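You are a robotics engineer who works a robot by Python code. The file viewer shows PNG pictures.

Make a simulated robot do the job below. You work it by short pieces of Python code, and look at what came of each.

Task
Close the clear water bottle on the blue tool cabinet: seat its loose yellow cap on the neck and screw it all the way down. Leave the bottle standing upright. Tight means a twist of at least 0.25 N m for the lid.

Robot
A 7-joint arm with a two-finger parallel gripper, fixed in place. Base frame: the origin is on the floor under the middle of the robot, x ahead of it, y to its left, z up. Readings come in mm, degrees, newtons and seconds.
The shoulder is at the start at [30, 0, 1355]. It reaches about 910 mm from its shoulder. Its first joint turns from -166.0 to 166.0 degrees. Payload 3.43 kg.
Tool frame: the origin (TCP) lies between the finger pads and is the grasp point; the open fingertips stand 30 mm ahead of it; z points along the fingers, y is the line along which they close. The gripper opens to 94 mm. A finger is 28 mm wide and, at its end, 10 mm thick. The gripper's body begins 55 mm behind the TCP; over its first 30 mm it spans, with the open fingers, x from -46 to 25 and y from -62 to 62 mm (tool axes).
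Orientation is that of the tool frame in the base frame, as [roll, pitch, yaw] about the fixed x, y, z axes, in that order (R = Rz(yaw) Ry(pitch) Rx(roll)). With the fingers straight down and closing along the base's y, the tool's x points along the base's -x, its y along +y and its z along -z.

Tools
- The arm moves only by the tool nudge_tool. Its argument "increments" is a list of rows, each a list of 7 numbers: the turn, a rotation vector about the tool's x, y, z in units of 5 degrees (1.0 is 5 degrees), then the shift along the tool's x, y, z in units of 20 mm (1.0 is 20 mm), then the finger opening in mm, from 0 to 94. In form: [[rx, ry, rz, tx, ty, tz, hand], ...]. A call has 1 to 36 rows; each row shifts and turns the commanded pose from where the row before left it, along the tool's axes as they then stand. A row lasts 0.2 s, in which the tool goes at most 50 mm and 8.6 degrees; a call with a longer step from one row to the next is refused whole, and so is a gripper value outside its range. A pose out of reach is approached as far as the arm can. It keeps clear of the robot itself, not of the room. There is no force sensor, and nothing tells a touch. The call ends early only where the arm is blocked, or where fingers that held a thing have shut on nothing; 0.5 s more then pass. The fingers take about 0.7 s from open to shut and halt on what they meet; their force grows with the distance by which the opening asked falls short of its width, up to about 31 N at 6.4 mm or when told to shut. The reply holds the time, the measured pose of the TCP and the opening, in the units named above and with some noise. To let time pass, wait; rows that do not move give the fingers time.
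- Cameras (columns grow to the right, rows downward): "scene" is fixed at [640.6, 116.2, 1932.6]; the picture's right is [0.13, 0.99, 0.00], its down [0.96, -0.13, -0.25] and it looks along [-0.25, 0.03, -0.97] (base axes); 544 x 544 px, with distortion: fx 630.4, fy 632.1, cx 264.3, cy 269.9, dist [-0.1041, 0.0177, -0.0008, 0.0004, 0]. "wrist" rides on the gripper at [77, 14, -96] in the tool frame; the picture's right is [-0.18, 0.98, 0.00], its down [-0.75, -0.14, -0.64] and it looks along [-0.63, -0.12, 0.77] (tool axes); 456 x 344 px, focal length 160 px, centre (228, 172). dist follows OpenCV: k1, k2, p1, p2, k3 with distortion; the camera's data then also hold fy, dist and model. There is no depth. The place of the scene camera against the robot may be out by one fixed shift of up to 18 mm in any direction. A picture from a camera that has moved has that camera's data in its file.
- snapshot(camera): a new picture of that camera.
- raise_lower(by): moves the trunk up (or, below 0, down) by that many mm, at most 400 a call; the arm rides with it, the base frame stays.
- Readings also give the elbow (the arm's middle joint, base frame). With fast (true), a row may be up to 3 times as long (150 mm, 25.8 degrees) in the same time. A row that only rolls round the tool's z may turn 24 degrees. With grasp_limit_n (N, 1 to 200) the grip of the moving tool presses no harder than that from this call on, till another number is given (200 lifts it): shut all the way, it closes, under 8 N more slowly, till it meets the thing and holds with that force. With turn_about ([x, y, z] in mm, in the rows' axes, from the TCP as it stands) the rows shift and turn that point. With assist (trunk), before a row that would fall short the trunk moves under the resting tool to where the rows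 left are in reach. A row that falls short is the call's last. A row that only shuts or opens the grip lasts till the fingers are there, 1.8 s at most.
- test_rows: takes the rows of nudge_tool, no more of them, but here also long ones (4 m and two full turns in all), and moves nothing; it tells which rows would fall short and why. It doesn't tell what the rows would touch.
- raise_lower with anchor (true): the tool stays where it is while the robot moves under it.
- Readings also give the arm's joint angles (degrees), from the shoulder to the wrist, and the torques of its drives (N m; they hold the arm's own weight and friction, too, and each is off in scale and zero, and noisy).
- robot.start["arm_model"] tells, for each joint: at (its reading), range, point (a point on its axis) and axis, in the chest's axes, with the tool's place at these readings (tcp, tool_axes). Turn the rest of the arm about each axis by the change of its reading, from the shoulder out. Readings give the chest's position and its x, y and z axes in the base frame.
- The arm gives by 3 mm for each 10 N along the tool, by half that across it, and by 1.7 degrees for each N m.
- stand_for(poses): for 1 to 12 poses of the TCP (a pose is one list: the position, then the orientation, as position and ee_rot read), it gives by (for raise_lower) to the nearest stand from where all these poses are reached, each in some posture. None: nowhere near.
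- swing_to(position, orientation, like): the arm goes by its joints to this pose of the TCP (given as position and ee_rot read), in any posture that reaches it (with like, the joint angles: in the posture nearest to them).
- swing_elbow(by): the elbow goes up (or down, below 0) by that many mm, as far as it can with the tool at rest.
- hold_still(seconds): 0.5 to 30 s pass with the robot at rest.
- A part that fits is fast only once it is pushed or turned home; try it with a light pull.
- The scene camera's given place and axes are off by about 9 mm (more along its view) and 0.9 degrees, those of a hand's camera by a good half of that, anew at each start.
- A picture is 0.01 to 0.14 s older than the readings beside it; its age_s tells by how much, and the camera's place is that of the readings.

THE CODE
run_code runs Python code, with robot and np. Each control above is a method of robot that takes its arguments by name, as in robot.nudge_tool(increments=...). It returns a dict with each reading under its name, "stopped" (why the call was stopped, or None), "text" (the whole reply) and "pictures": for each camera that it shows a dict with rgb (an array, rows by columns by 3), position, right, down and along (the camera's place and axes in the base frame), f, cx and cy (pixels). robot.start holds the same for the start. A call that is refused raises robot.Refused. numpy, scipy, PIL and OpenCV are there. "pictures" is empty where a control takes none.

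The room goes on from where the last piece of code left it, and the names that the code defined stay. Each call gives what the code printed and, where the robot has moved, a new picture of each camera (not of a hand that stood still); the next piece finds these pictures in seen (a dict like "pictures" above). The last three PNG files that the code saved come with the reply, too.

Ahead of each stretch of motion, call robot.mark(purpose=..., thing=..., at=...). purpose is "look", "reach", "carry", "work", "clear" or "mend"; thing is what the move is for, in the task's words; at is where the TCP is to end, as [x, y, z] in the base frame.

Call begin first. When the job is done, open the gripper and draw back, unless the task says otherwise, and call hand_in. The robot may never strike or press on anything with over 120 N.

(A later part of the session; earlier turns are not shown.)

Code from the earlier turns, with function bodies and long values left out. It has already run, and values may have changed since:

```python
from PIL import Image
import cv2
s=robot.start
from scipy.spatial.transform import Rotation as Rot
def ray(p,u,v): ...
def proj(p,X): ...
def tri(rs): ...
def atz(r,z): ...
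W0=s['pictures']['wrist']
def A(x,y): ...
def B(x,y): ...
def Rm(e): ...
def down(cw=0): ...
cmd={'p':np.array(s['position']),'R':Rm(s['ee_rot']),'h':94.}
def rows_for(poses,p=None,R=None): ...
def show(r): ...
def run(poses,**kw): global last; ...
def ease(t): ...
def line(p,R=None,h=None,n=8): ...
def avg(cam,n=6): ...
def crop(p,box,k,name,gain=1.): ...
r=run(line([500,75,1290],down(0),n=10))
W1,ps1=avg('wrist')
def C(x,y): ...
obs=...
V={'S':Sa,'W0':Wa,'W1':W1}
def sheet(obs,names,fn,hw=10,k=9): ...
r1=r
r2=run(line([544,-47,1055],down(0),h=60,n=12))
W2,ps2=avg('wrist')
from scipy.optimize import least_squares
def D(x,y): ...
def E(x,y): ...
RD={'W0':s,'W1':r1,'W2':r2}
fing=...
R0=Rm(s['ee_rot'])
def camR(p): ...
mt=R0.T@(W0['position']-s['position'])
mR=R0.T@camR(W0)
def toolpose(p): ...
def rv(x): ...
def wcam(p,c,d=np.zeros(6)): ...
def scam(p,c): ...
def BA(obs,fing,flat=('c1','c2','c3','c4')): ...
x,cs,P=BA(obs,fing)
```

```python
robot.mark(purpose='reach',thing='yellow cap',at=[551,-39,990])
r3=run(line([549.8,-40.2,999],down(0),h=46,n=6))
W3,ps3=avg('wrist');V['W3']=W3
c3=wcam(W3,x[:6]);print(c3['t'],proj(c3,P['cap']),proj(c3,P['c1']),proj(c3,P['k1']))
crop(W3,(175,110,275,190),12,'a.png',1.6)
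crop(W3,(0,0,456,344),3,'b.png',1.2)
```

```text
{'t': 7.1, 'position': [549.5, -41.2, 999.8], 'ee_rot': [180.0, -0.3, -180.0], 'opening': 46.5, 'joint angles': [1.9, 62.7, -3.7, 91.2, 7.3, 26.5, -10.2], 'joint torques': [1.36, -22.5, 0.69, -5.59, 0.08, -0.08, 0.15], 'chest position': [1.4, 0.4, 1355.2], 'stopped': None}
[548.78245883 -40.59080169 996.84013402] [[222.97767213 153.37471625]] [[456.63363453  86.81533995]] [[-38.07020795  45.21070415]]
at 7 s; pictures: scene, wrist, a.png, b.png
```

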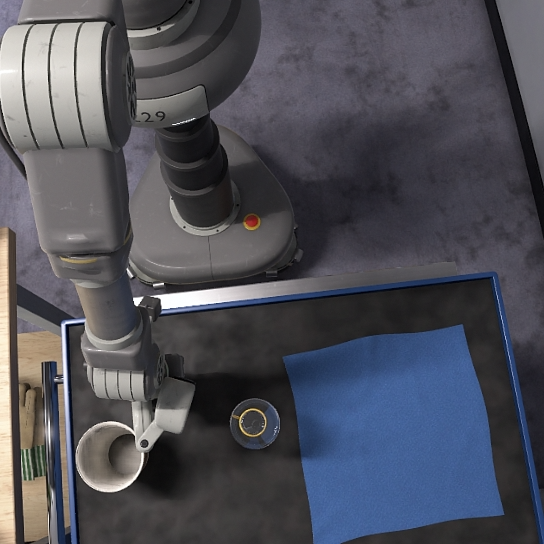

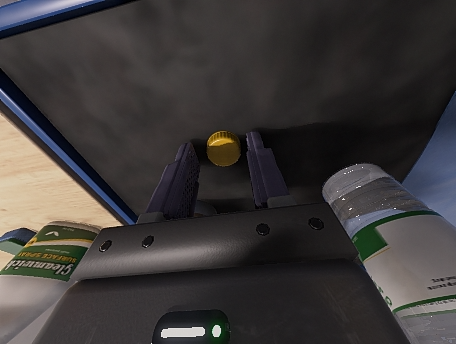

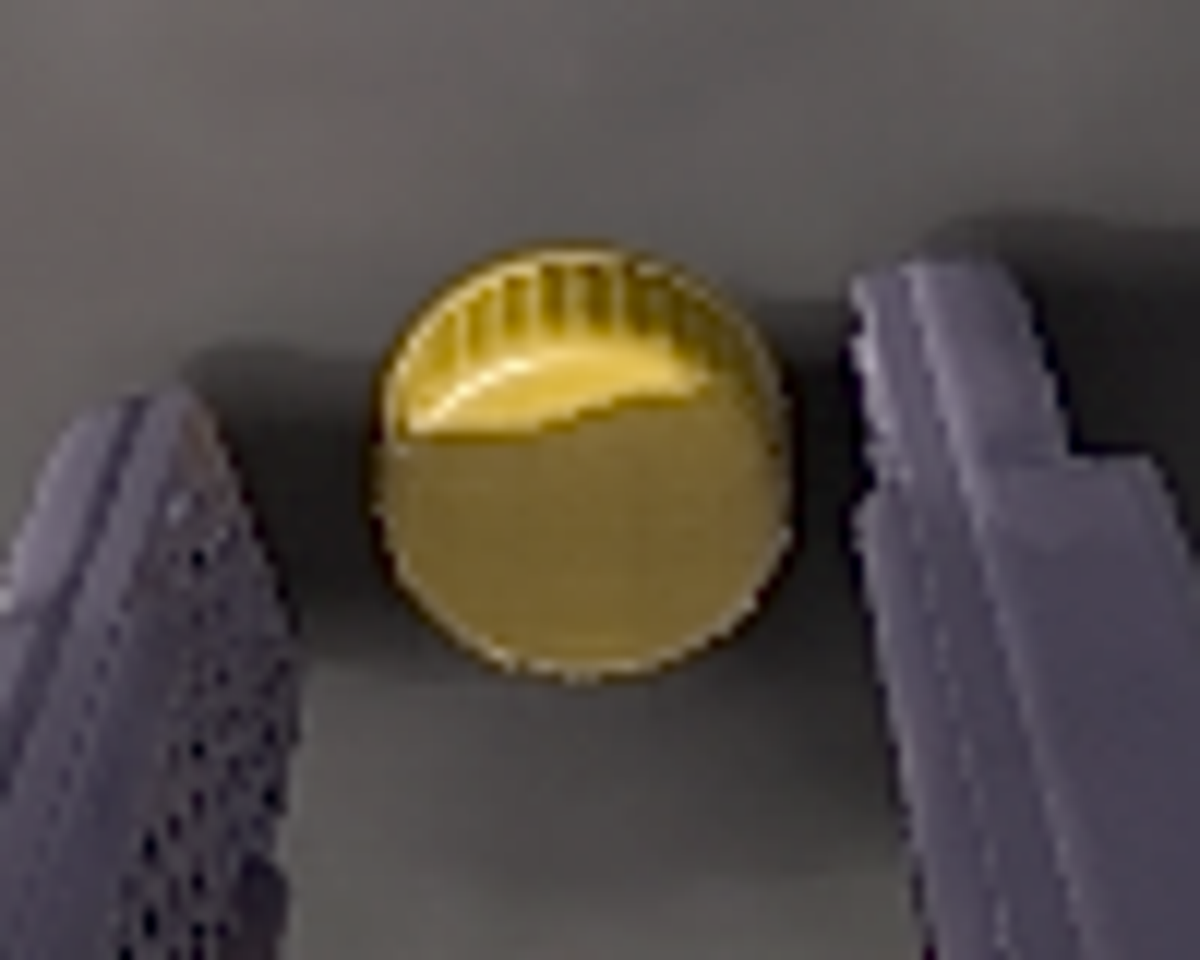

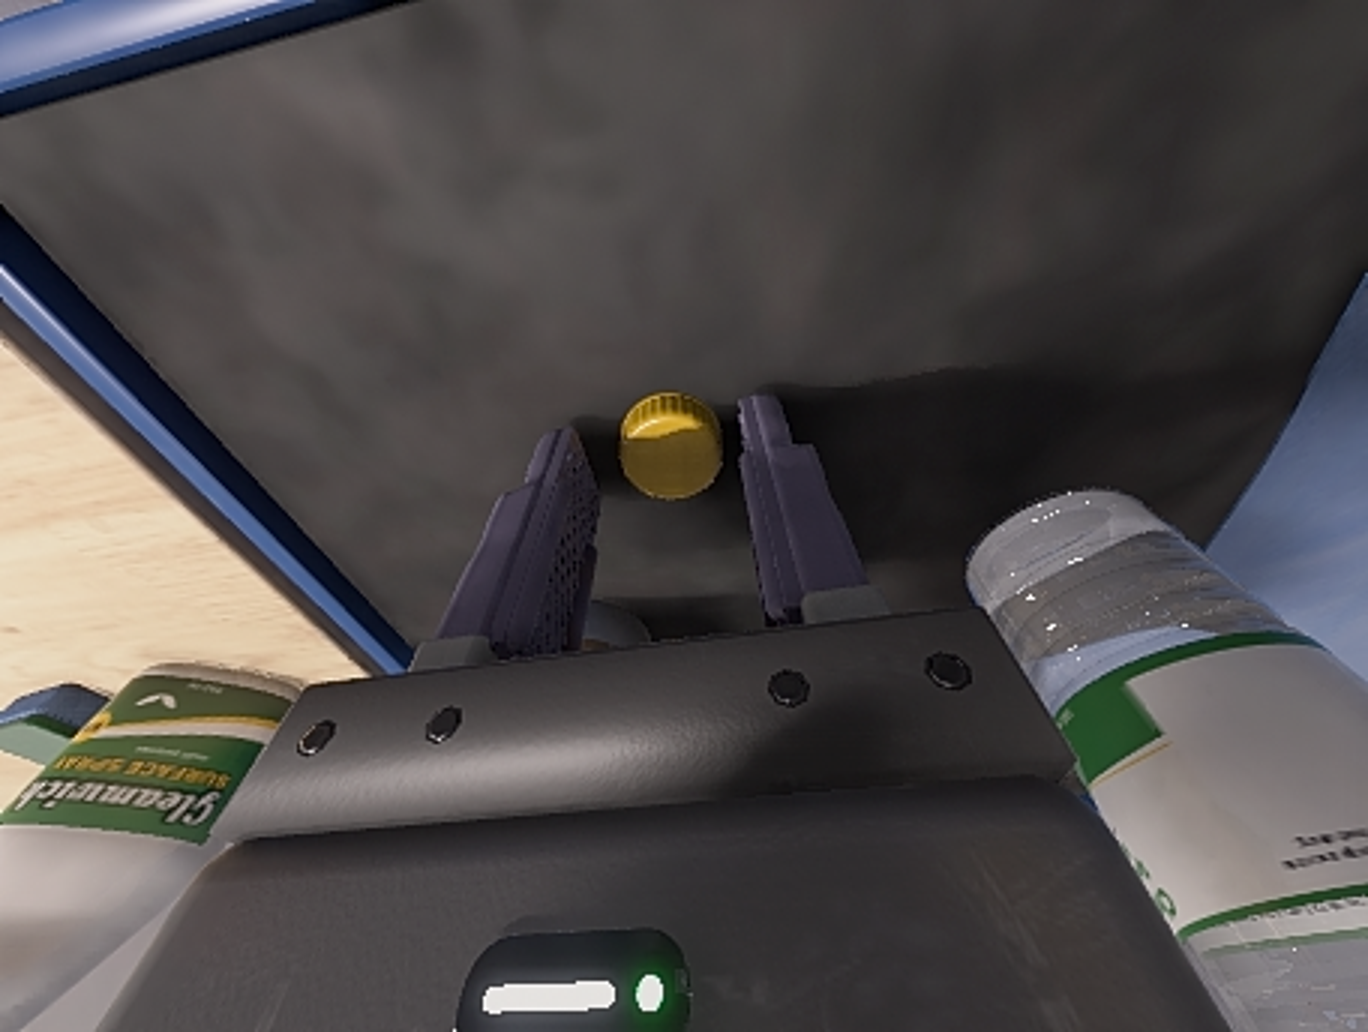

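```python
am=s['arm_model']
def fk(r):
    T=np.eye(4)
    for a0,a,pt,ax in zip(am['at'],r['joint angles'],am['point'],am['axis']):
        M=np.eye(4);Q=rv(np.array(ax)/np.linalg.norm(ax)*(a-a0));M[:3,:3]=Q;M[:3,3]=np.array(pt)-Q@pt;T=T@M
    return (T@np.r_[am['tcp'],1])[:3]+r['chest position']
for q in (s,r1,r2,r3):print(q['position'],fk(q).round(1),toolpose(q['pictures']['wrist'])[0].round(1) if 'wrist' in q['pictures'] else None)
print(toolpose(seen['wrist'])[0],[toolpose(q['pictures']['wrist'])[0].round(1) for q in ps3],[q['pictures']['wrist']['age_s'] for q in ps3])
def yel(p):
    a=p['rgb'].astype(float);return (a[...,0]-a[...,2])/(a[...,0]+a[...,2]+10)
def outline(p,c,rmax=26,n=48,thr=.36):
    from scipy.ndimage import map_coordinates
    Y=yel(p);pts=[]
    for a in np.linspace(0,2*np.pi,n,endpoint=False):
        rr=np.arange(0,rmax,.05);u=c[0]+rr*np.cos(a);v=c[1]+rr*np.sin(a)
        y=map_coordinates(Y,[v,u],order=1);i=np.argmax(y<thr);pts.append((u[i],v[i]))
    return np.array(pts)
def circ(c,r,n=90):
    a=np.linspace(0,2*np.pi,n,endpoint=False);return np.array(c)+np.stack([r*np.cos(a),r*np.sin(a),0*a],1)
def sil(cam,q):
    X=np.vstack([circ(q[:3],q[3]),circ(q[:3]+[0,0,q[4]-1.2],q[3]-.3),circ(q[:3]+[0,0,q[4]],q[3]-1.5)])
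    return proj(cam,X)
from scipy.spatial import ConvexHull
def sd_(uv,pts):
    eq=ConvexHull(uv).equations;return (pts@eq[:,:2].T+eq[:,2]).max(1)
O2=outline(W2,(229,126));O3=outline(W3,(223,148));O1=outline(W1,C(386,141),12)
print([ (O.min(0).round(1),O.max(0).round(1)) for O in (O1,O2,O3)])
for dz in(0,1.5,3):
    cc=[wcam(W1,x[:6]),wcam(W2,x[:6]),wcam(W3,x[:6],np.array([dz/4,0,dz,0,0,0]))]
    o=least_squares(lambda q:np.concatenate([w*sd_(sil(c,q),O) for c,O,w in zip(cc,(O1,O2,O3),(.5,1,1))]),[551,-39,958,16,12.])
    print(dz,o.x.round(2),np.std(o.fun))
```

```text
[323.6, 314.5, 1401.2] [ 324.6  314.2 1402.3] [ 323.6  314.5 1401.2]
[500.6, 73.4, 1287.8] [ 501.3   74.1 1288.8] None
[545.6, -46.0, 1055.0] [ 545.9  -45.9 1057. ] None
[549.5, -41.2, 999.8] [551.3 -41.3 999.5] None
[548.78245883 -40.59080169 996.84013402] [array([548.8, -40.6, 996.8]), array([548.8, -40.6, 996.8]), array([548.8, -40.6, 996.8]), array([548.8, -40.6, 996.8]), array([548.8, -40.6, 996.8]), array([548.8, -40.6, 996.8])] [0.12, 0.12, 0.12, 0.12, 0.12, 0.12]
[(array([178.6, 106. ]), array([191. , 117.4])), (array([214.4, 111.4]), array([243.3, 139.5])), (array([204.9, 130.1]), array([240.1, 165.4]))]
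0 [554.15 -39.4  954.41  16.47   7.9 ] 1.6803900810209067
1.5 [551.72 -38.89 960.43  15.95   7.69] 1.6719180120831563
3 [549.36 -38.4  966.36  15.46   7.41] 1.676280329133689
at 7 s; pictures: none, as the robot has not moved
```

```python
def px(box,k,pts):return (np.array(pts,float)+.5)/k-.5+np.array(box[:2])
O2=px((209,106),24,[(160,480),(185,350),(260,235),(350,165),(480,130),(610,160),(730,250),(795,380),(812,520),(785,640),(700,755),(590,812),(480,828),(370,805),(265,740),(185,620)])
O3=px((175,110),12,[(372,480),(385,395),(430,315),(500,262),(580,243),(660,260),(745,320),(787,400),(796,480),(780,555),(725,630),(650,672),(580,683),(500,668),(425,615),(385,550)])
for dz in(0,1,2,3):
    cc=[wcam(W2,x[:6]),wcam(W3,x[:6],np.array([dz/3,0,dz,0,0,0]))]
    o=least_squares(lambda q:np.concatenate([sd_(sil(c,q),O) for c,O in zip(cc,(O2,O3))]),[551,-39,958,16,12.])
    print(dz,o.x.round(2),np.std(o.fun).round(2))
for h in(8,10,12):
    c=wcam(W3,x[:6]);z=c['t'][2]-30-h
    o=least_squares(lambda q:sd_(sil(c,np.r_[q[:2],z,q[2:]]),O3),[551,-39,16,12.])
    print(h,(o.x-np.r_[c['t'][:2],0,0]).round(2),np.std(o.fun).round(2))
```

```text
0 [553.07 -39.6  951.6   16.87  13.06] 0.22
1 [550.97 -39.16 956.78  16.41  12.64] 0.2
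2 [548.88 -38.72 961.94  15.95  12.23] 0.22
3 [546.81 -38.28 967.03  15.5   11.84] 0.27
8 [-0.03  1.85 15.98 12.7 ] 0.23
10 [ 1.12  1.59 16.22 12.87] 0.23
12 [ 2.27  1.34 16.46 13.05] 0.23
at 7 s; pictures: none, as the robot has not moved
```

```python
robot.mark(purpose='reach',thing='yellow cap',at=[550.5,-38.8,991])
ps=line([550.6,-38.8,991],down(0),h=40,n=3)
ps.append((ps[-1][0],ps[-1][1],0))
r4=run(ps)
W4,_=avg('wrist');V['W4']=W4
print(toolpose(W4)[0],fk(r4))
crop(W4,(175,110,275,190),12,'a.png',1.6)
```

```text
{'t': 8.5, 'position': [551.3, -37.8, 991.0], 'ee_rot': [-179.9, 0.1, -179.9], 'opening': 30.9, 'joint angles': [1.7, 63.7, -3.6, 90.8, 7.4, 25.6, -10.0], 'joint torques': [1.76, -22.61, 0.65, -5.5, 0.02, -0.06, 0.14], 'chest position': [1.3, 0.5, 1355.2], 'stopped': None}
[550.86256279 -38.35327683 990.61183259] [551.78364869 -38.7154675  991.61728245]
at 9 s; pictures: scene, wrist, a.png
```

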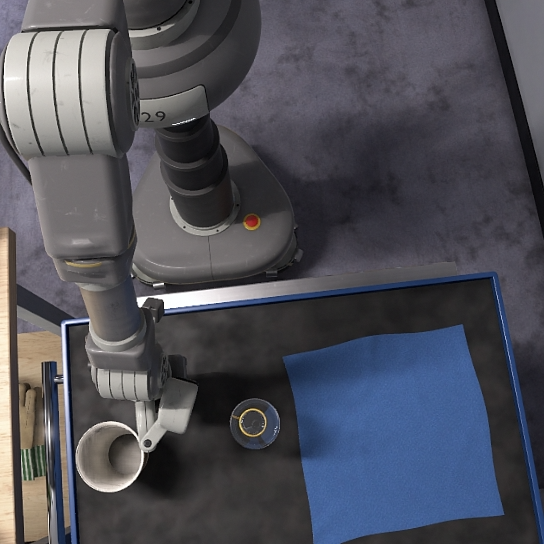

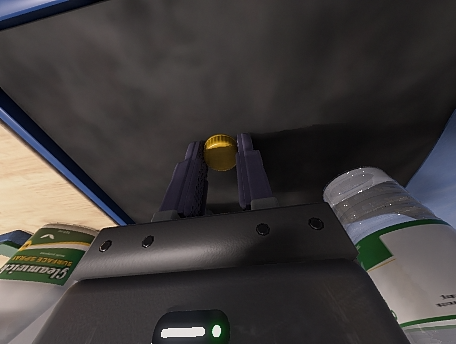

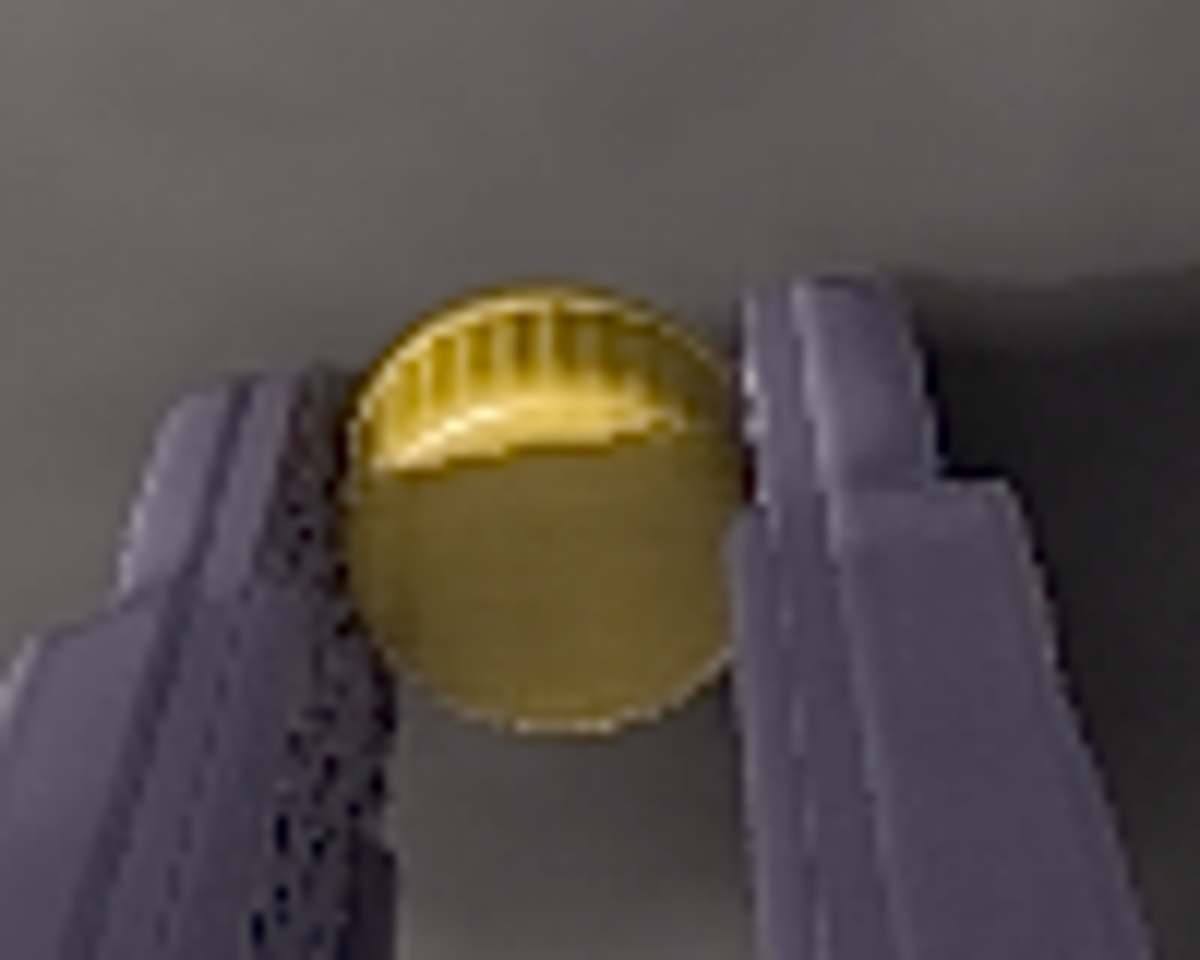

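```python
O4=px((175,110),12,[(343,500),(352,425),(400,350),(470,302),(550,283),(640,300),(715,355),(700,672),(640,718),(560,735),(480,722),(410,680)])
c=wcam(W4,x[:6])
for h in(0,2,4):
    z=c['t'][2]-30-h
    o=least_squares(lambda q:sd_(sil(c,np.r_[q[:2],z,q[2:]]),O4),[551,-39,16,12.])
    print(h,(o.x-np.r_[c['t'][:2],0,0]).round(2),np.std(o.fun).round(2))
def trap(n,a=3):
    w=np.minimum(1,np.minimum(np.arange(1,n+1),np.arange(n,0,-1))/(a+1));return np.cumsum(w)/w.sum()
Pb=np.array([cmd['p'],cmd['p']+[0,0,230],[580,15,1275],[624.5,94.5,1243]])
n=25;tt=ease(np.arange(1,n+1)/n);ya=np.r_[0,0,0,trap(n-3)]*-160
carry=[((1-t)**3*Pb[0]+3*t*(1-t)**2*Pb[1]+3*t*t*(1-t)*Pb[2]+t**3*Pb[3],down(y),0) for t,y in zip(tt,ya)]
print(np.abs(np.diff(ya)).max())
print(robot.test_rows(increments=rows_for(carry+[([624.5,94.5,1195],down(y),0) for y in(-160,-80,0,80,140,150,160,170)]))['text'])
```

```text
0 [-1.94 -0.03 15.18 14.17] 0.3
2 [-0.73 -0.33 15.42 14.38] 0.3
4 [ 0.48 -0.63 15.67 14.59] 0.3
8.42105263157896
every row is in reach
at 9 s; pictures: scene, wrist
```

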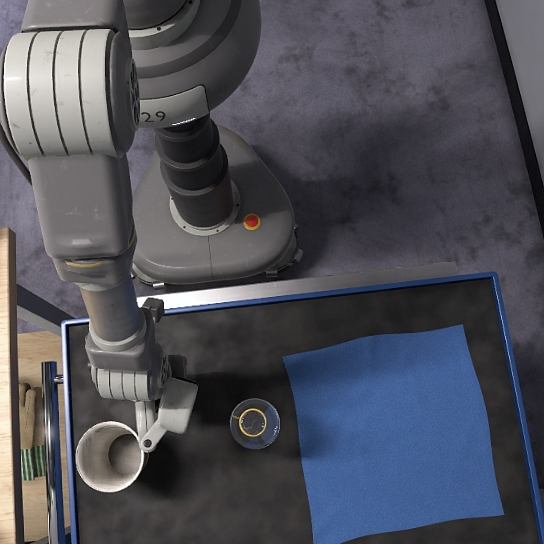

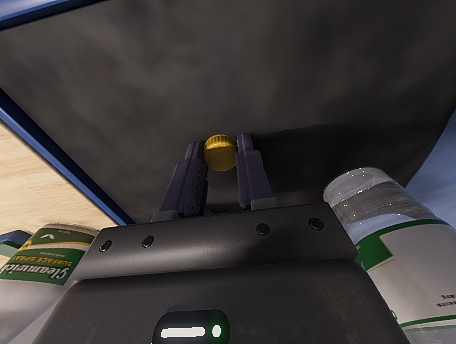

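```python
Pb=np.array([cmd['p'],cmd['p']+[0,0,230],[578,12,1280],[622,94,1256]])
carry=[((1-t)**3*Pb[0]+3*t*(1-t)**2*Pb[1]+3*t*t*(1-t)*Pb[2]+t**3*Pb[3],down(y),0) for t,y in zip(tt,ya)]
robot.mark(purpose='carry',thing='yellow cap',at=[624.5,94.5,1202])
r5=run(carry)
W5,_=avg('wrist');V['W5']=W5
print(toolpose(W5)[0],fk(r5))
crop(W5,(175,70,285,180),10,'a.png',1.4)
c=wcam(W5,x[:6]);print({n:proj(c,P[n])[0].round(1) for n in P})
```

```text
{'t': 14.1, 'position': [623.2, 93.4, 1256.1], 'ee_rot': [179.9, 0.1, -20.1], 'opening': 30.9, 'joint angles': [9.2, 49.5, 32.8, 72.1, -26.8, 66.1, -134.7], 'joint torques': [1.45, -22.59, 5.08, -7.88, 0.04, 0.1, 0.2], 'chest position': [0.2, -0.0, 1355.5], 'stopped': None}
[ 622.6695257    93.8117504  1255.53385052] [ 623.08023446   93.17002081 1256.45068627]
{'cap': array([294.3,  82.4]), 'ring': array([220.6, 120. ]), 'c1': array([225.4, 129.4]), 'c2': array([153.5, 175.3]), 'c3': array([52.7, 96.3]), 'c4': array([129.2,  -6.7]), 'k1': array([370.5,  90.9])}
at 14 s; pictures: scene, wrist, a.png
```

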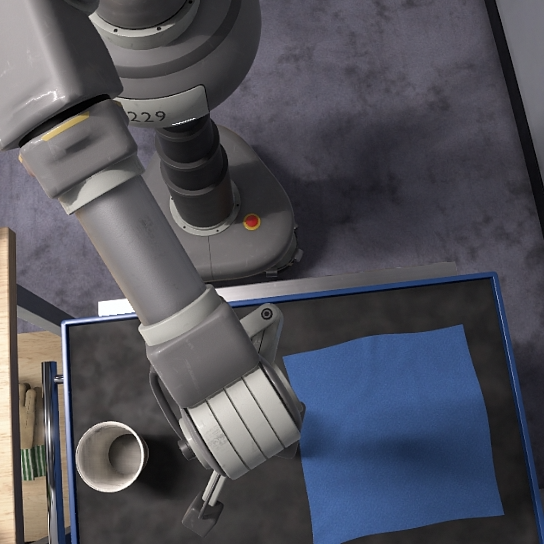

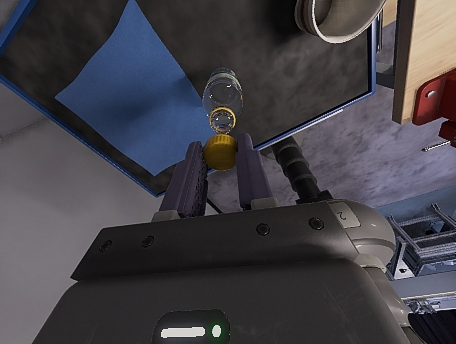

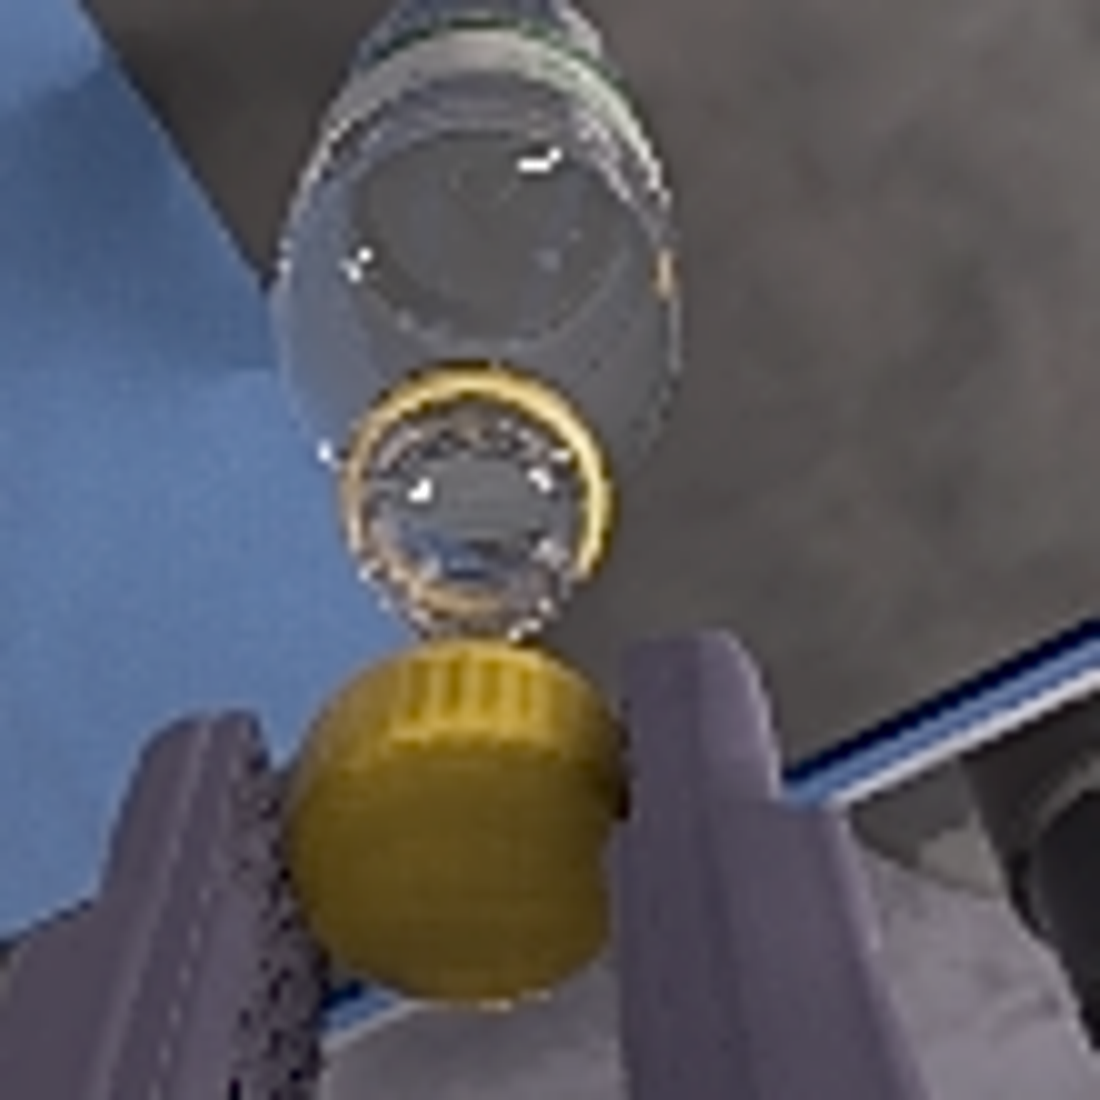

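```python
obs['ring']['W5']=tuple(px((175,70),10,[(478,492)])[0])
obs['c2']['W5']=(155,175.5);obs['c3']['W5']=(54.5,96.5);obs['k1']['W5']=(373,91)
sheet({k:obs[k] for k in('ring','c2','c3','k1')},['S','W0','W1','W5'],'a.png',hw=16,k=8)
crop(W5,(202,100,244,142),24,'b.png',1.1)
```

```text
at 14 s; pictures: a.png, b.png
```

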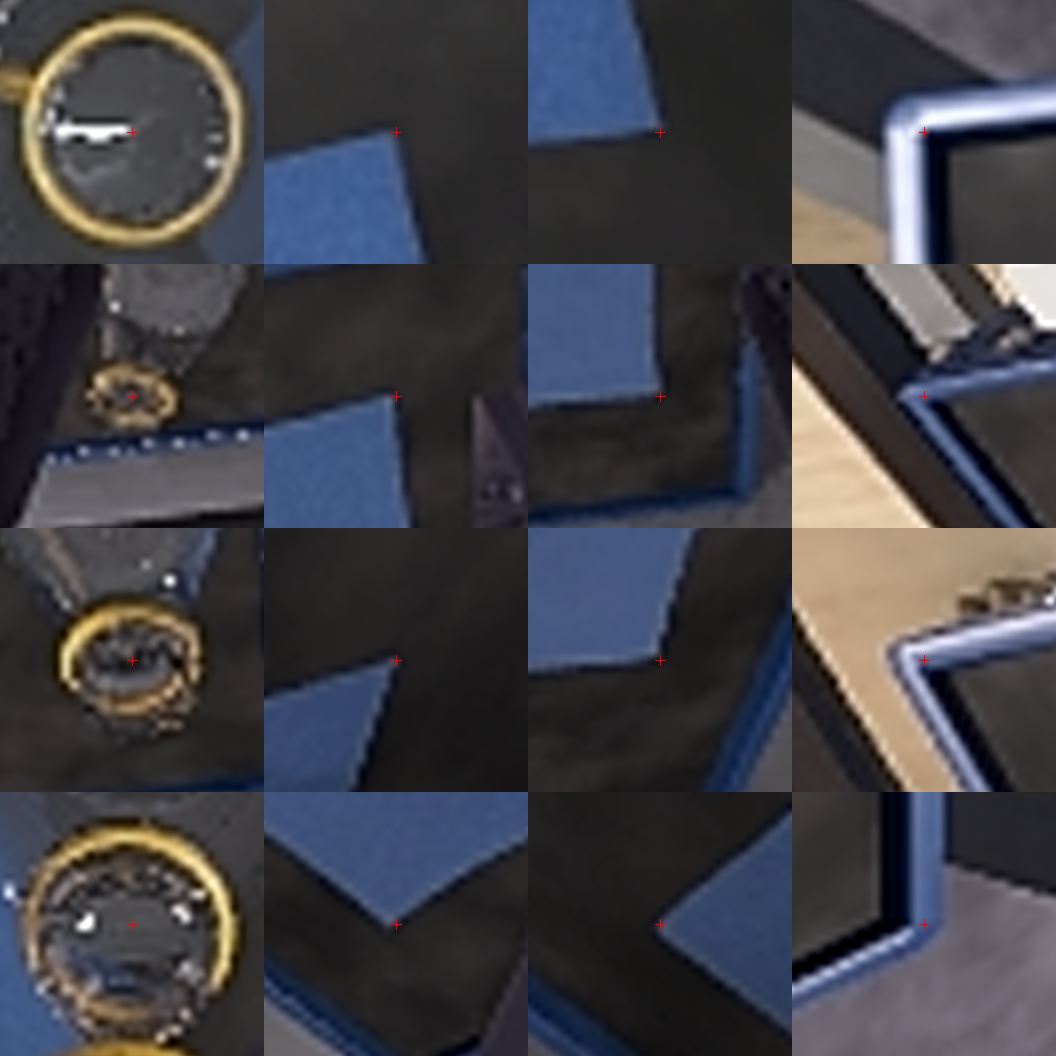

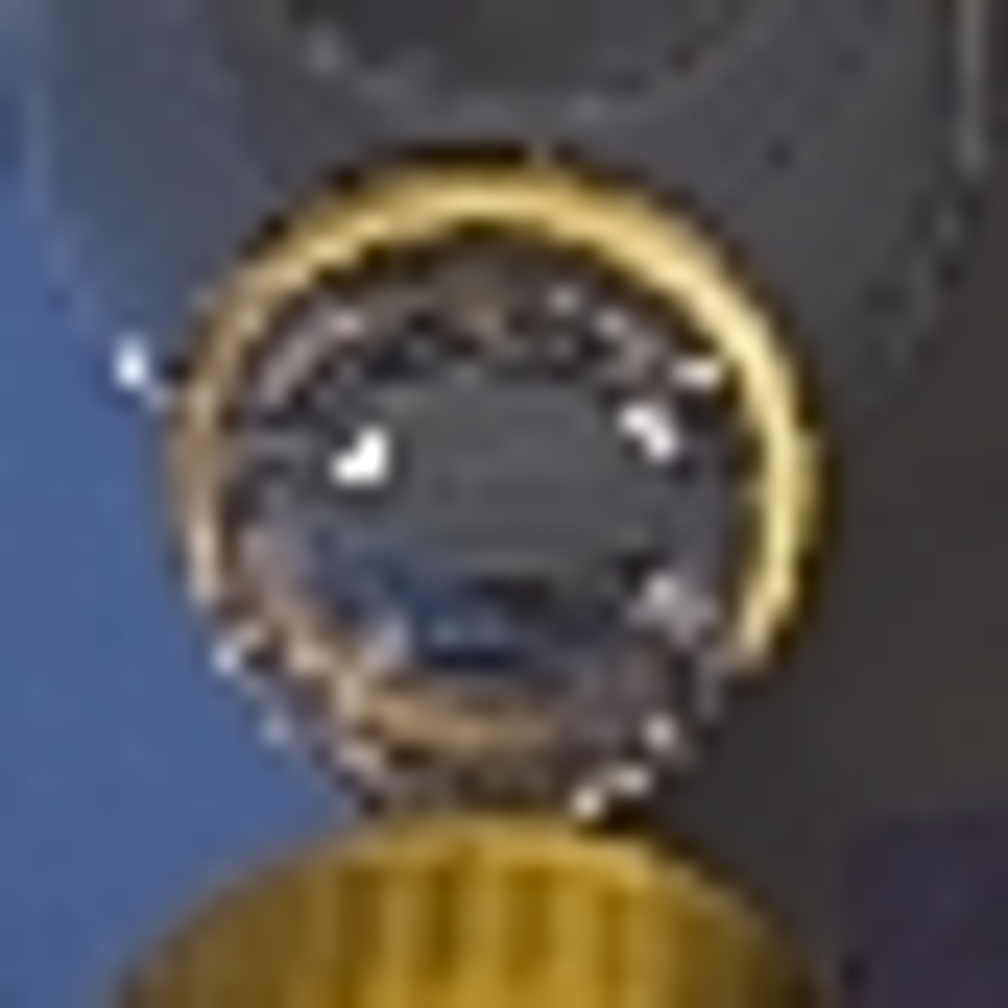

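```python
obs['c2']['W5']=(154.1,176);obs['c3']['W5']=(54.3,96.7);obs['k1']['W5']=(371.6,90.9)
O5=px((202,100),24,[(170,470),(195,330),(270,235),(370,180),(490,162),(610,190),(720,260),(790,360),(815,480),(795,600),(188,590)])
def rsil(cam,c,r,h=3.): return proj(cam,np.vstack([circ(np.array(c)-[0,0,h/2],r),circ(np.array(c)+[0,0,h/2],r)]))
def fitring(cam,O,z,r=None):
    o=least_squares(lambda q:sd_(rsil(cam,[q[0],q[1],z],q[2] if r is None else r),O),[624,94,16.]);return o.x,np.std(o.fun)
c=wcam(W5,x[:6]);q,e=fitring(c,O5,1159.3);print(q,e,proj(c,[q[0],q[1],1159.3]),obs['ring']['W5'])
obs['ring']['W5']=tuple(proj(c,[q[0],q[1],1159.3])[0])
obs['cap']['W2']=tuple(proj(wcam(W2,x[:6]),[550.97,-39.16,956.78+12.64])[0])
fing2=fing+[('W4',px((175,110),12,[(742,288)])[0],(14,15.45,30)),('W4',px((175,110),12,[(302,372)])[0],(14,-15.45,30))]
x,cs,P=BA(obs,fing2)
def overlay(cam,curves,box,k,fn,gain=1.2):
    a=np.clip(255*(cam['rgb']/255.)**(1/gain),0,255).astype(np.uint8)
    im=Image.fromarray(a).crop(box);t=np.array(im.resize((im.width*k,im.height*k),Image.BICUBIC))
    for X,col in curves:
        for u in (proj(cam,X)-box[:2]+.5)*k-.5: cv2.circle(t,tuple(int(round(v)) for v in u),1,col,-1)
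    Image.fromarray(t).save(fn)
cv=[(circ(P['ring']-[0,0,1.5],16.3),(255,0,0)),(circ(P['ring']+[0,0,1.5],16.3),(255,0,255)),(circ(P['ring']+[0,0,13],13),(0,255,0))]
overlay(cs['W5'],cv,(202,100,244,142),20,'a.png');overlay(cs['W1'],cv,(231,162,261,192),24,'b.png')
```

```text
[623.76326451  93.43126654  16.40117591] 0.15726482721741847 [[221.95548872 120.29951477]] (np.float64(222.35), np.float64(118.75))
Traceback (most recent call last):
  File "code15", line 11, in <module>
    x,cs,P=BA(obs,fing2)
           ~~^^^^^^^^^^^
  File "code7", line 31, in BA
    o=least_squares(f,X0,loss='soft_l1');sd=np.sqrt(np.diag(np.linalg.inv(o.jac.T@o.jac)))
  File "code7", line 28, in f
    e.append((proj(cs[k],cs[k]['t']+cs[k]['R']@X)[0]-uv)/.5)
                   ~~^^^
KeyError: 'W4'
at 14 s; pictures: none, as the robot has not moved
```

```python
fing2=[(k if k!='W4' else 'W5',a,b) for k,a,b in fing2]
x,cs,P=BA(obs,fing2)
def overlay(cam,curves,box,k,fn,gain=1.2):
    a=np.clip(255*(cam['rgb']/255.)**(1/gain),0,255).astype(np.uint8)
    im=Image.fromarray(a).crop(box);t=np.array(im.resize((im.width*k,im.height*k),Image.BICUBIC))
    for X,col in curves:
        for u in (proj(cam,X)-box[:2]+.5)*k-.5: cv2.circle(t,tuple(int(round(v)) for v in u),2,col,-1)
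    Image.fromarray(t).save(fn)
cv=[(circ(P['ring']-[0,0,1.5],16.3),(255,0,0)),(circ(P['ring']+[0,0,1.5],16.3),(255,0,255)),(circ(P['ring']+[0,0,13],13),(0,255,0))]
overlay(cs['W5'],cv,(202,100,244,142),20,'a.png');overlay(cs['W1'],cv,(231,162,261,192),24,'b.png')
```

```text
cost 18.323627987030687 w [-0.17  4.94  1.64  0.11  0.55 -0.03] [0.82 0.38 1.14 0.13 0.11 0.14] s [ -5.77   0.63 -19.9   -0.36  -1.05  -1.15] f [-0.32  0.91 -0.05]
cap [550.6 -39.7 969.5] [0.8 0.7 2. ] {'S': [0.1, -0.2], 'W0': [0.7, 0.2], 'W1': [0.1, -0.1], 'W2': [-0.2, 0.1]}
ring [ 624.2   94.  1159.4] [0.6 0.7 1.3] {'S': [0.0, -0.0], 'W0': [-0.1, 0.1], 'W1': [-0.4, -0.1], 'W5': [-0.2, 0.0]}
c1 [529.6 142.9 959.9] [0.7 0.7 1.5] {'S': [-0.1, 0.0], 'W0': [0.0, -0.2], 'W1': [0.1, 0.2], 'W2': [0.0, -0.0]}
c2 [511.  424.1 959.9] [1.2 1.2 1.7] {'S': [-0.0, 0.0], 'W0': [-0.2, 0.2], 'W1': [0.3, -0.1], 'W5': [0.1, -0.5]}
c3 [795.7 437.7 960. ] [1.4 1.6 1.7] {'S': [0.0, 0.0], 'W0': [0.1, 0.0], 'W1': [-0.2, -0.2], 'W5': [-0.0, 0.0]}
c4 [813.9 157.2 959.9] [2.2 1.6 1.8] {'W0': [-0.2, 0.1], 'W1': [0.1, -0.1]}
k1 [ 446.  -184.2  964.1] [1.  1.4 1.9] {'S': [-0.1, 0.1], 'W0': [0.1, -0.0], 'W1': [-0.2, 0.7], 'W2': [0.0, -0.2], 'W5': [-0.1, 0.1]}
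W0 [ 323.8  314.5 1401.2] [ 323.6  314.5 1401.2]
W1 [ 501.3   74.7 1287.8] [ 501.3   74.8 1287.7]
W2 [ 544.9  -46.3 1055.1] [ 545.3  -46.2 1055.1]
W5 [ 622.8   94.1 1255.4] [ 622.7   93.8 1255.5]
at 14 s; pictures: a.png, b.png
```

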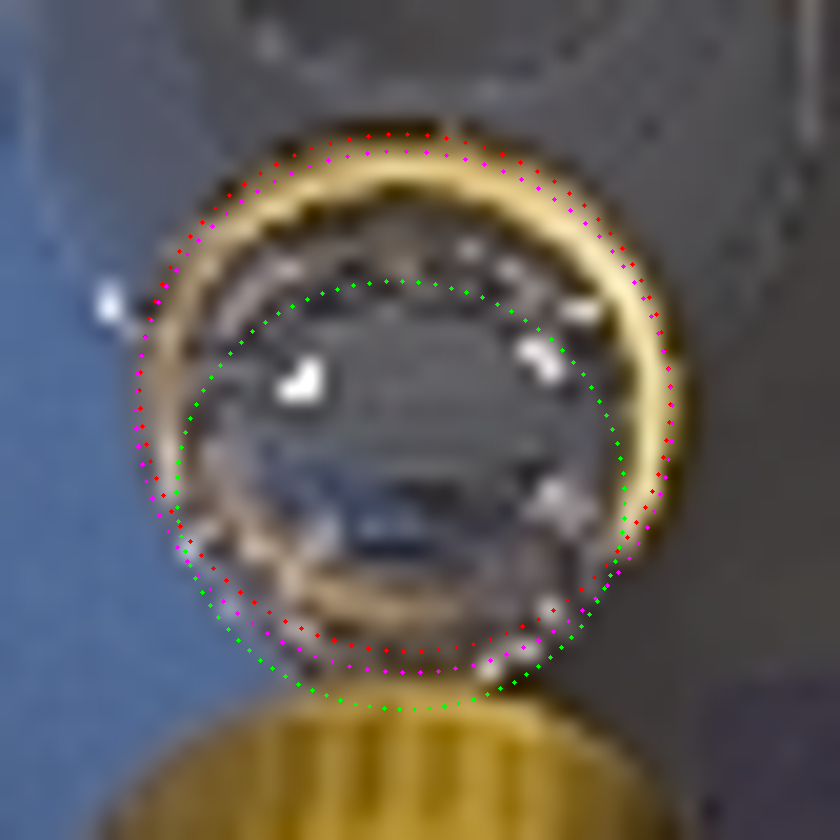

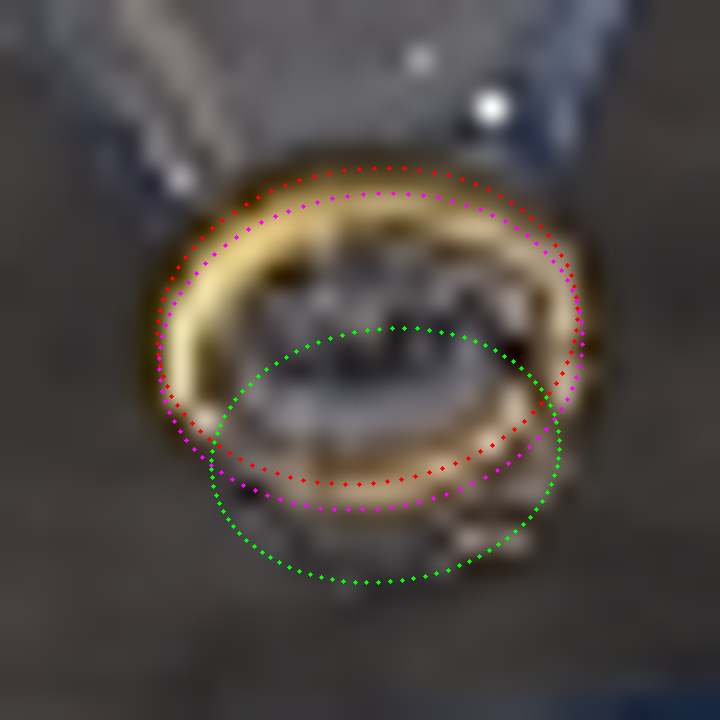

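```python
robot.mark(purpose='carry',thing='yellow cap',at=[624.2,94,1199])
r6=run(line([623.6,94.2,1211],down(-186),n=7))
W6,_=avg('wrist');V['W6']=W6
print(toolpose(W6)[0],fk(r6))
c=wcam(W6,x[:6])
overlay(c,cv[:2],(195,112,247,176),16,'a.png');crop(W6,(195,112,247,152),24,'b.png',1.2)
```

```text
{'t': 15.9, 'position': [625.1, 93.6, 1213.0], 'ee_rot': [180.0, 0.1, 5.7], 'opening': 30.9, 'joint angles': [11.2, 54.3, 36.6, 73.5, -33.1, 62.9, -156.8], 'joint torques': [1.95, -22.7, 6.13, -7.63, -0.08, 0.03, 0.14], 'chest position': [0.3, -0.1, 1355.5], 'stopped': None}
[ 624.32998937   93.79176768 1212.58132298] [ 624.92655422   93.40081704 1212.30374861]
at 16 s; pictures: scene, wrist, a.png, b.png
```

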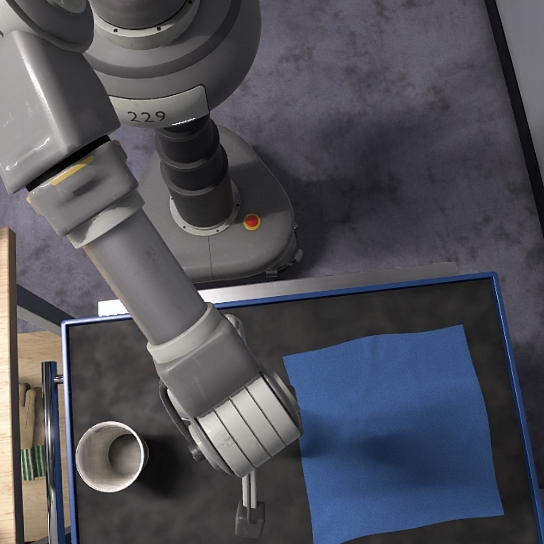

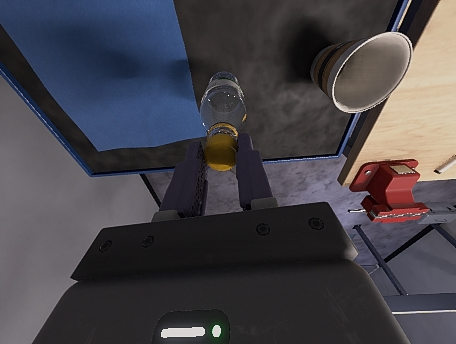

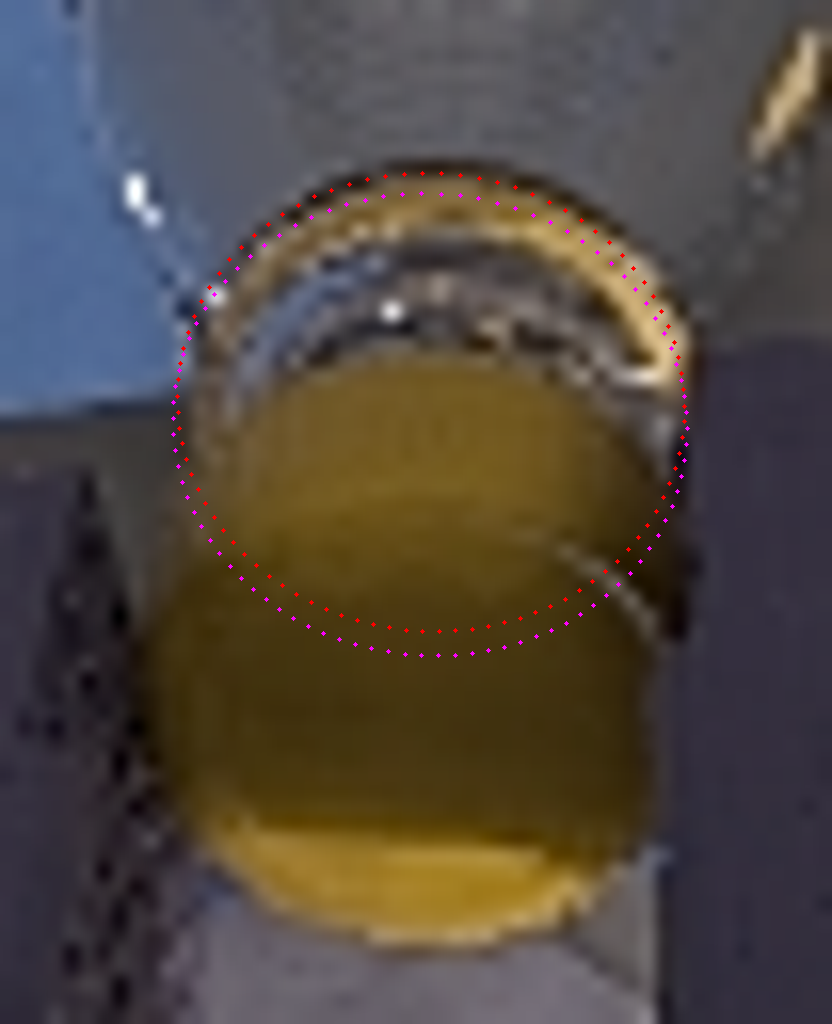

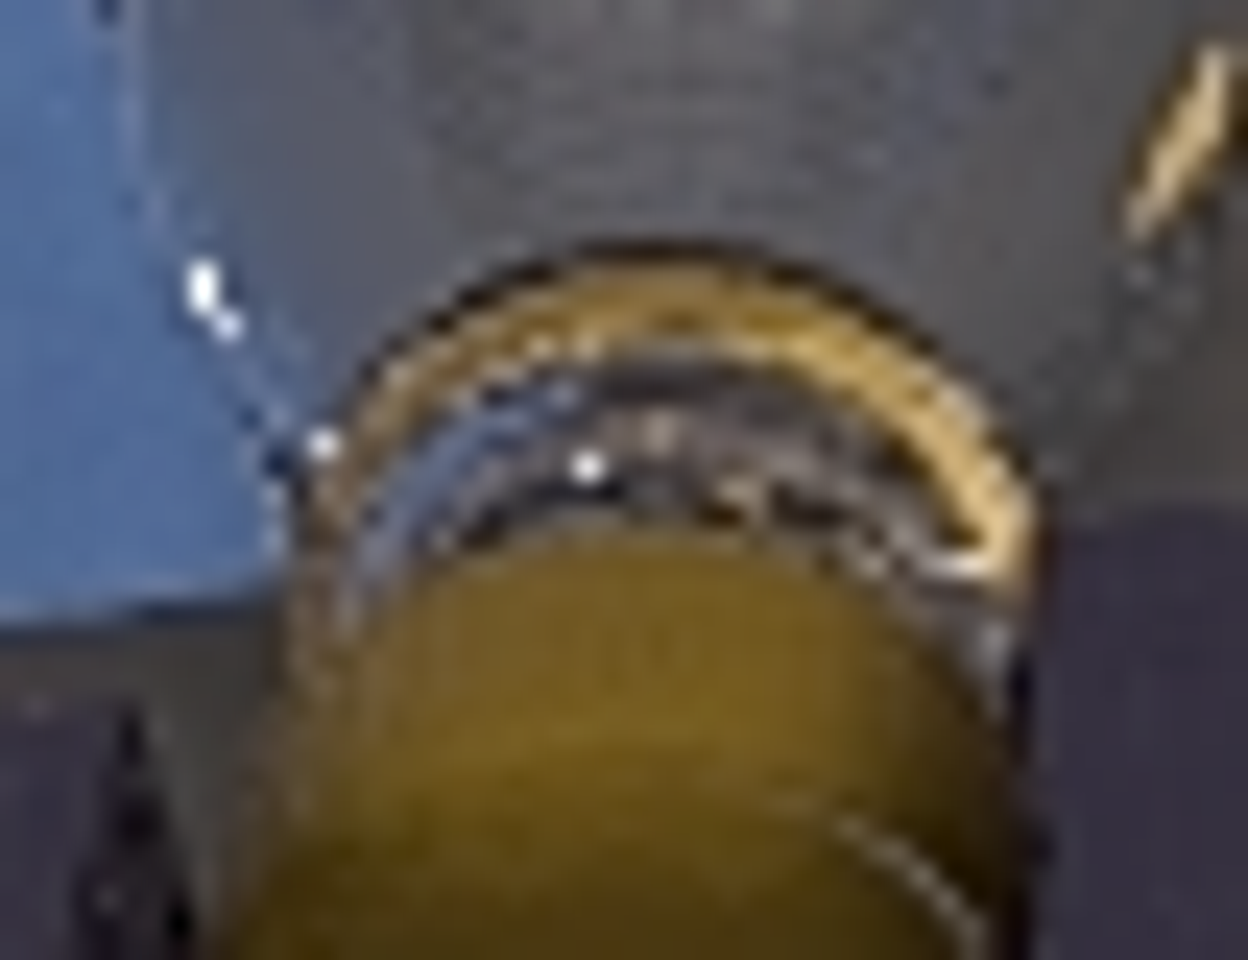

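```python
O6=px((195,112),24,[(290,600),(305,490),(385,375),(480,305),(580,268),(670,258),(780,275),(880,325),(970,405),(1030,500)])
q,e=fitring(c,O6,1159.4);print(q,e,'ring-tcp',q[:2]-c['t'][:2])
c4=wcam(W4,x[:6])
for h in (2,3,4):
    z=c4['t'][2]-30-h
    o=least_squares(lambda q:sd_(sil(c4,np.r_[q[:2],z,16.1,q[2]]),O4),[551,-39,12.])
    capT=c4['R'].T@(np.r_[o.x[:2],z]-c4['t']);print(h,o.x[2].round(1),capT.round(2),(c['t']+c['R']@capT).round(2))
```

```text
[624.27950176  93.00142022  16.16241087] 0.11522059735789705 ring-tcp [-0.05048761 -0.79034745]
2 12.3 [-2.0e-02 -2.8e-01  3.2e+01] [ 624.12   93.99 1180.58]
3 12.8 [-0.47 -0.45 33.  ] [ 623.65   94.11 1179.58]
4 13.2 [-0.92 -0.6  34.  ] [ 623.18   94.22 1178.58]
at 16 s; pictures: none, as the robot has not moved
```

```python
ax=np.array([623.6,93.6]);off=np.array([-.35,-.35,0])
def pose(z,cw,h=0):
    R=down(cw);return (np.r_[ax,z]-R@off,R,h)
robot.mark(purpose='carry',thing='yellow cap',at=[624.2,93.5,1200])
r7=run([pose(z,-186) for z in(1209.5,1207,1204.5,1202.5,1201,1200)])
W7,_=avg('wrist');V['W7']=W7
print(toolpose(W7)[0],fk(r7))
c=wcam(W7,x[:6])
overlay(c,cv[:1],(195,112,247,176),16,'a.png',1.4)
```

```text
{'t': 17.2, 'position': [624.0, 92.8, 1203.5], 'ee_rot': [179.9, 0.0, 5.7], 'opening': 30.9, 'joint angles': [11.1, 54.9, 36.3, 73.9, -33.5, 61.9, -156.5], 'joint torques': [1.38, -19.33, 4.75, -5.58, 0.03, 0.11, 0.16], 'chest position': [-0.1, -0.2, 1355.6], 'stopped': None}
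[ 623.76330299   92.1321908  1203.86927891] [ 624.30720709   93.374096   1203.73353966]
at 17 s; pictures: scene, wrist, a.png
```

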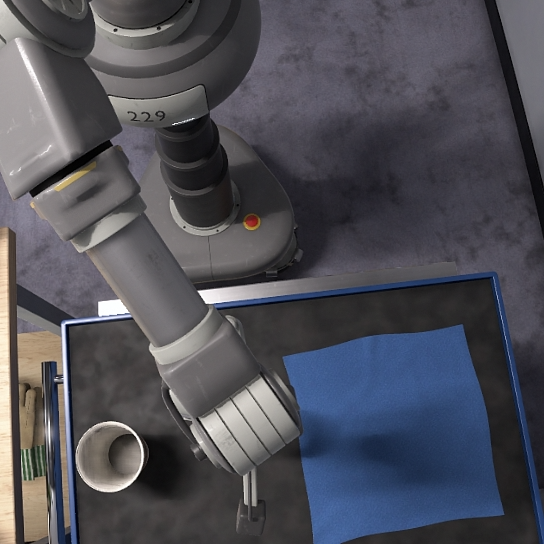

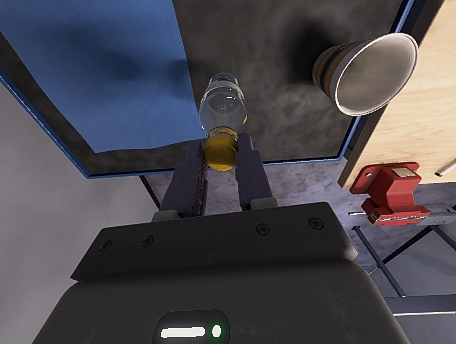

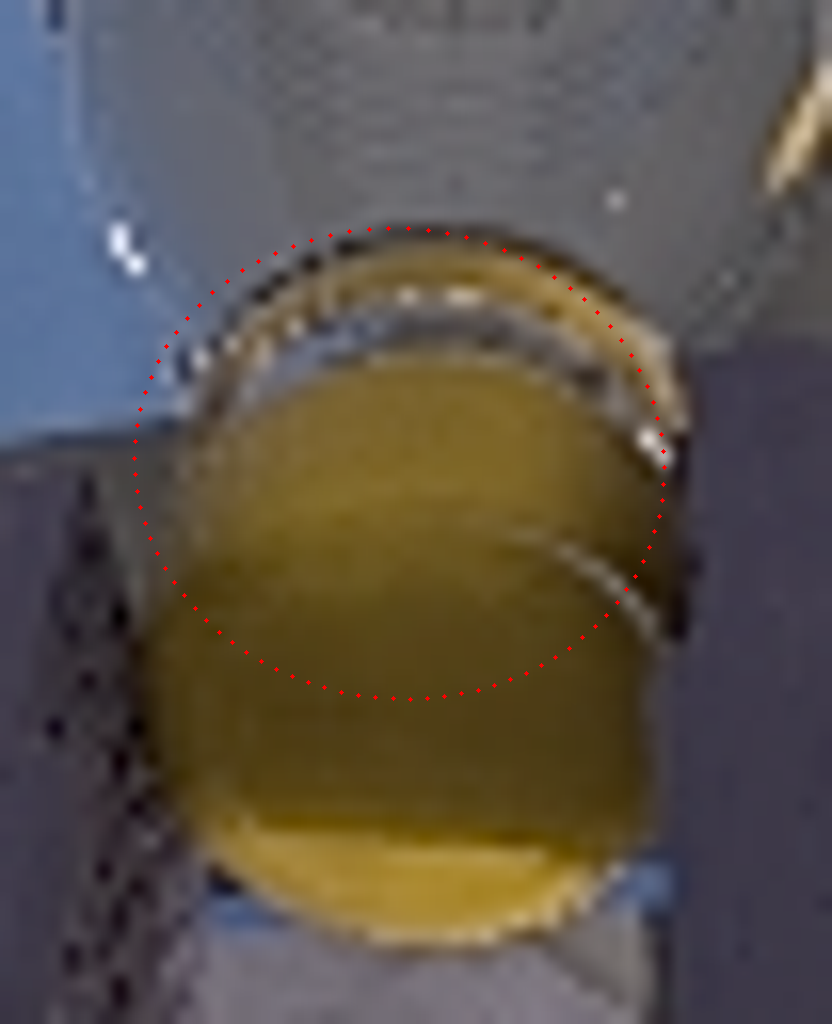

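```python
crop(W7,(195,112,247,152),24,'a.png',1.5)
crop(W7,(185,60,260,135),13,'b.png',1.3)
crop(W6,(185,60,260,135),13,'c.png',1.3)
def jac(r):
    T=np.eye(4);J=[];L=[]
    for a0,a,pt,a_ in zip(am['at'],r['joint angles'],am['point'],am['axis']):
        a_=np.array(a_)/np.linalg.norm(a_);L.append(((T@np.r_[pt,1])[:3],T[:3,:3]@a_))
        M=np.eye(4);Q=rv(a_*(a-a0));M[:3,:3]=Q;M[:3,3]=np.array(pt)-Q@pt;T=T@M
    tip=(T@np.r_[np.array(am['tcp'])-[0,0,27],1])[:3]
    return np.array([np.r_[np.cross(a_,tip-p)/1000,a_] for p,a_ in L])
print(jac(r7).round(3))
def force(r,ref=r6):
    d=np.array(r['joint torques'])-ref['joint torques'];w=1/np.array([.4,.5,.35,.25,.08,.08]);J=jac(r)
    return np.linalg.lstsq(-J[:6,:3]*w[:,None],d[:6]*w,rcond=None)[0].round(1),round(d[6],2)
print(force(r7))
```

```text
[[ 0.094 -0.595 -0.     0.     0.    -1.   ]
 [-0.176  0.035 -0.565  0.193  0.981  0.   ]
 [-0.026  0.486  0.169  0.803 -0.158  0.575]
 [-0.376  0.071 -0.264 -0.179  0.856  0.484]
 [-0.1    0.179 -0.     0.769  0.429 -0.474]
 [-0.203 -0.113  0.001 -0.488  0.873 -0.002]
 [ 0.    -0.     0.    -0.002 -0.003 -1.   ]]
(array([ 0.6, -0.2,  6.5]), np.float64(0.02))
at 17 s; pictures: a.png, b.png, c.png
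```

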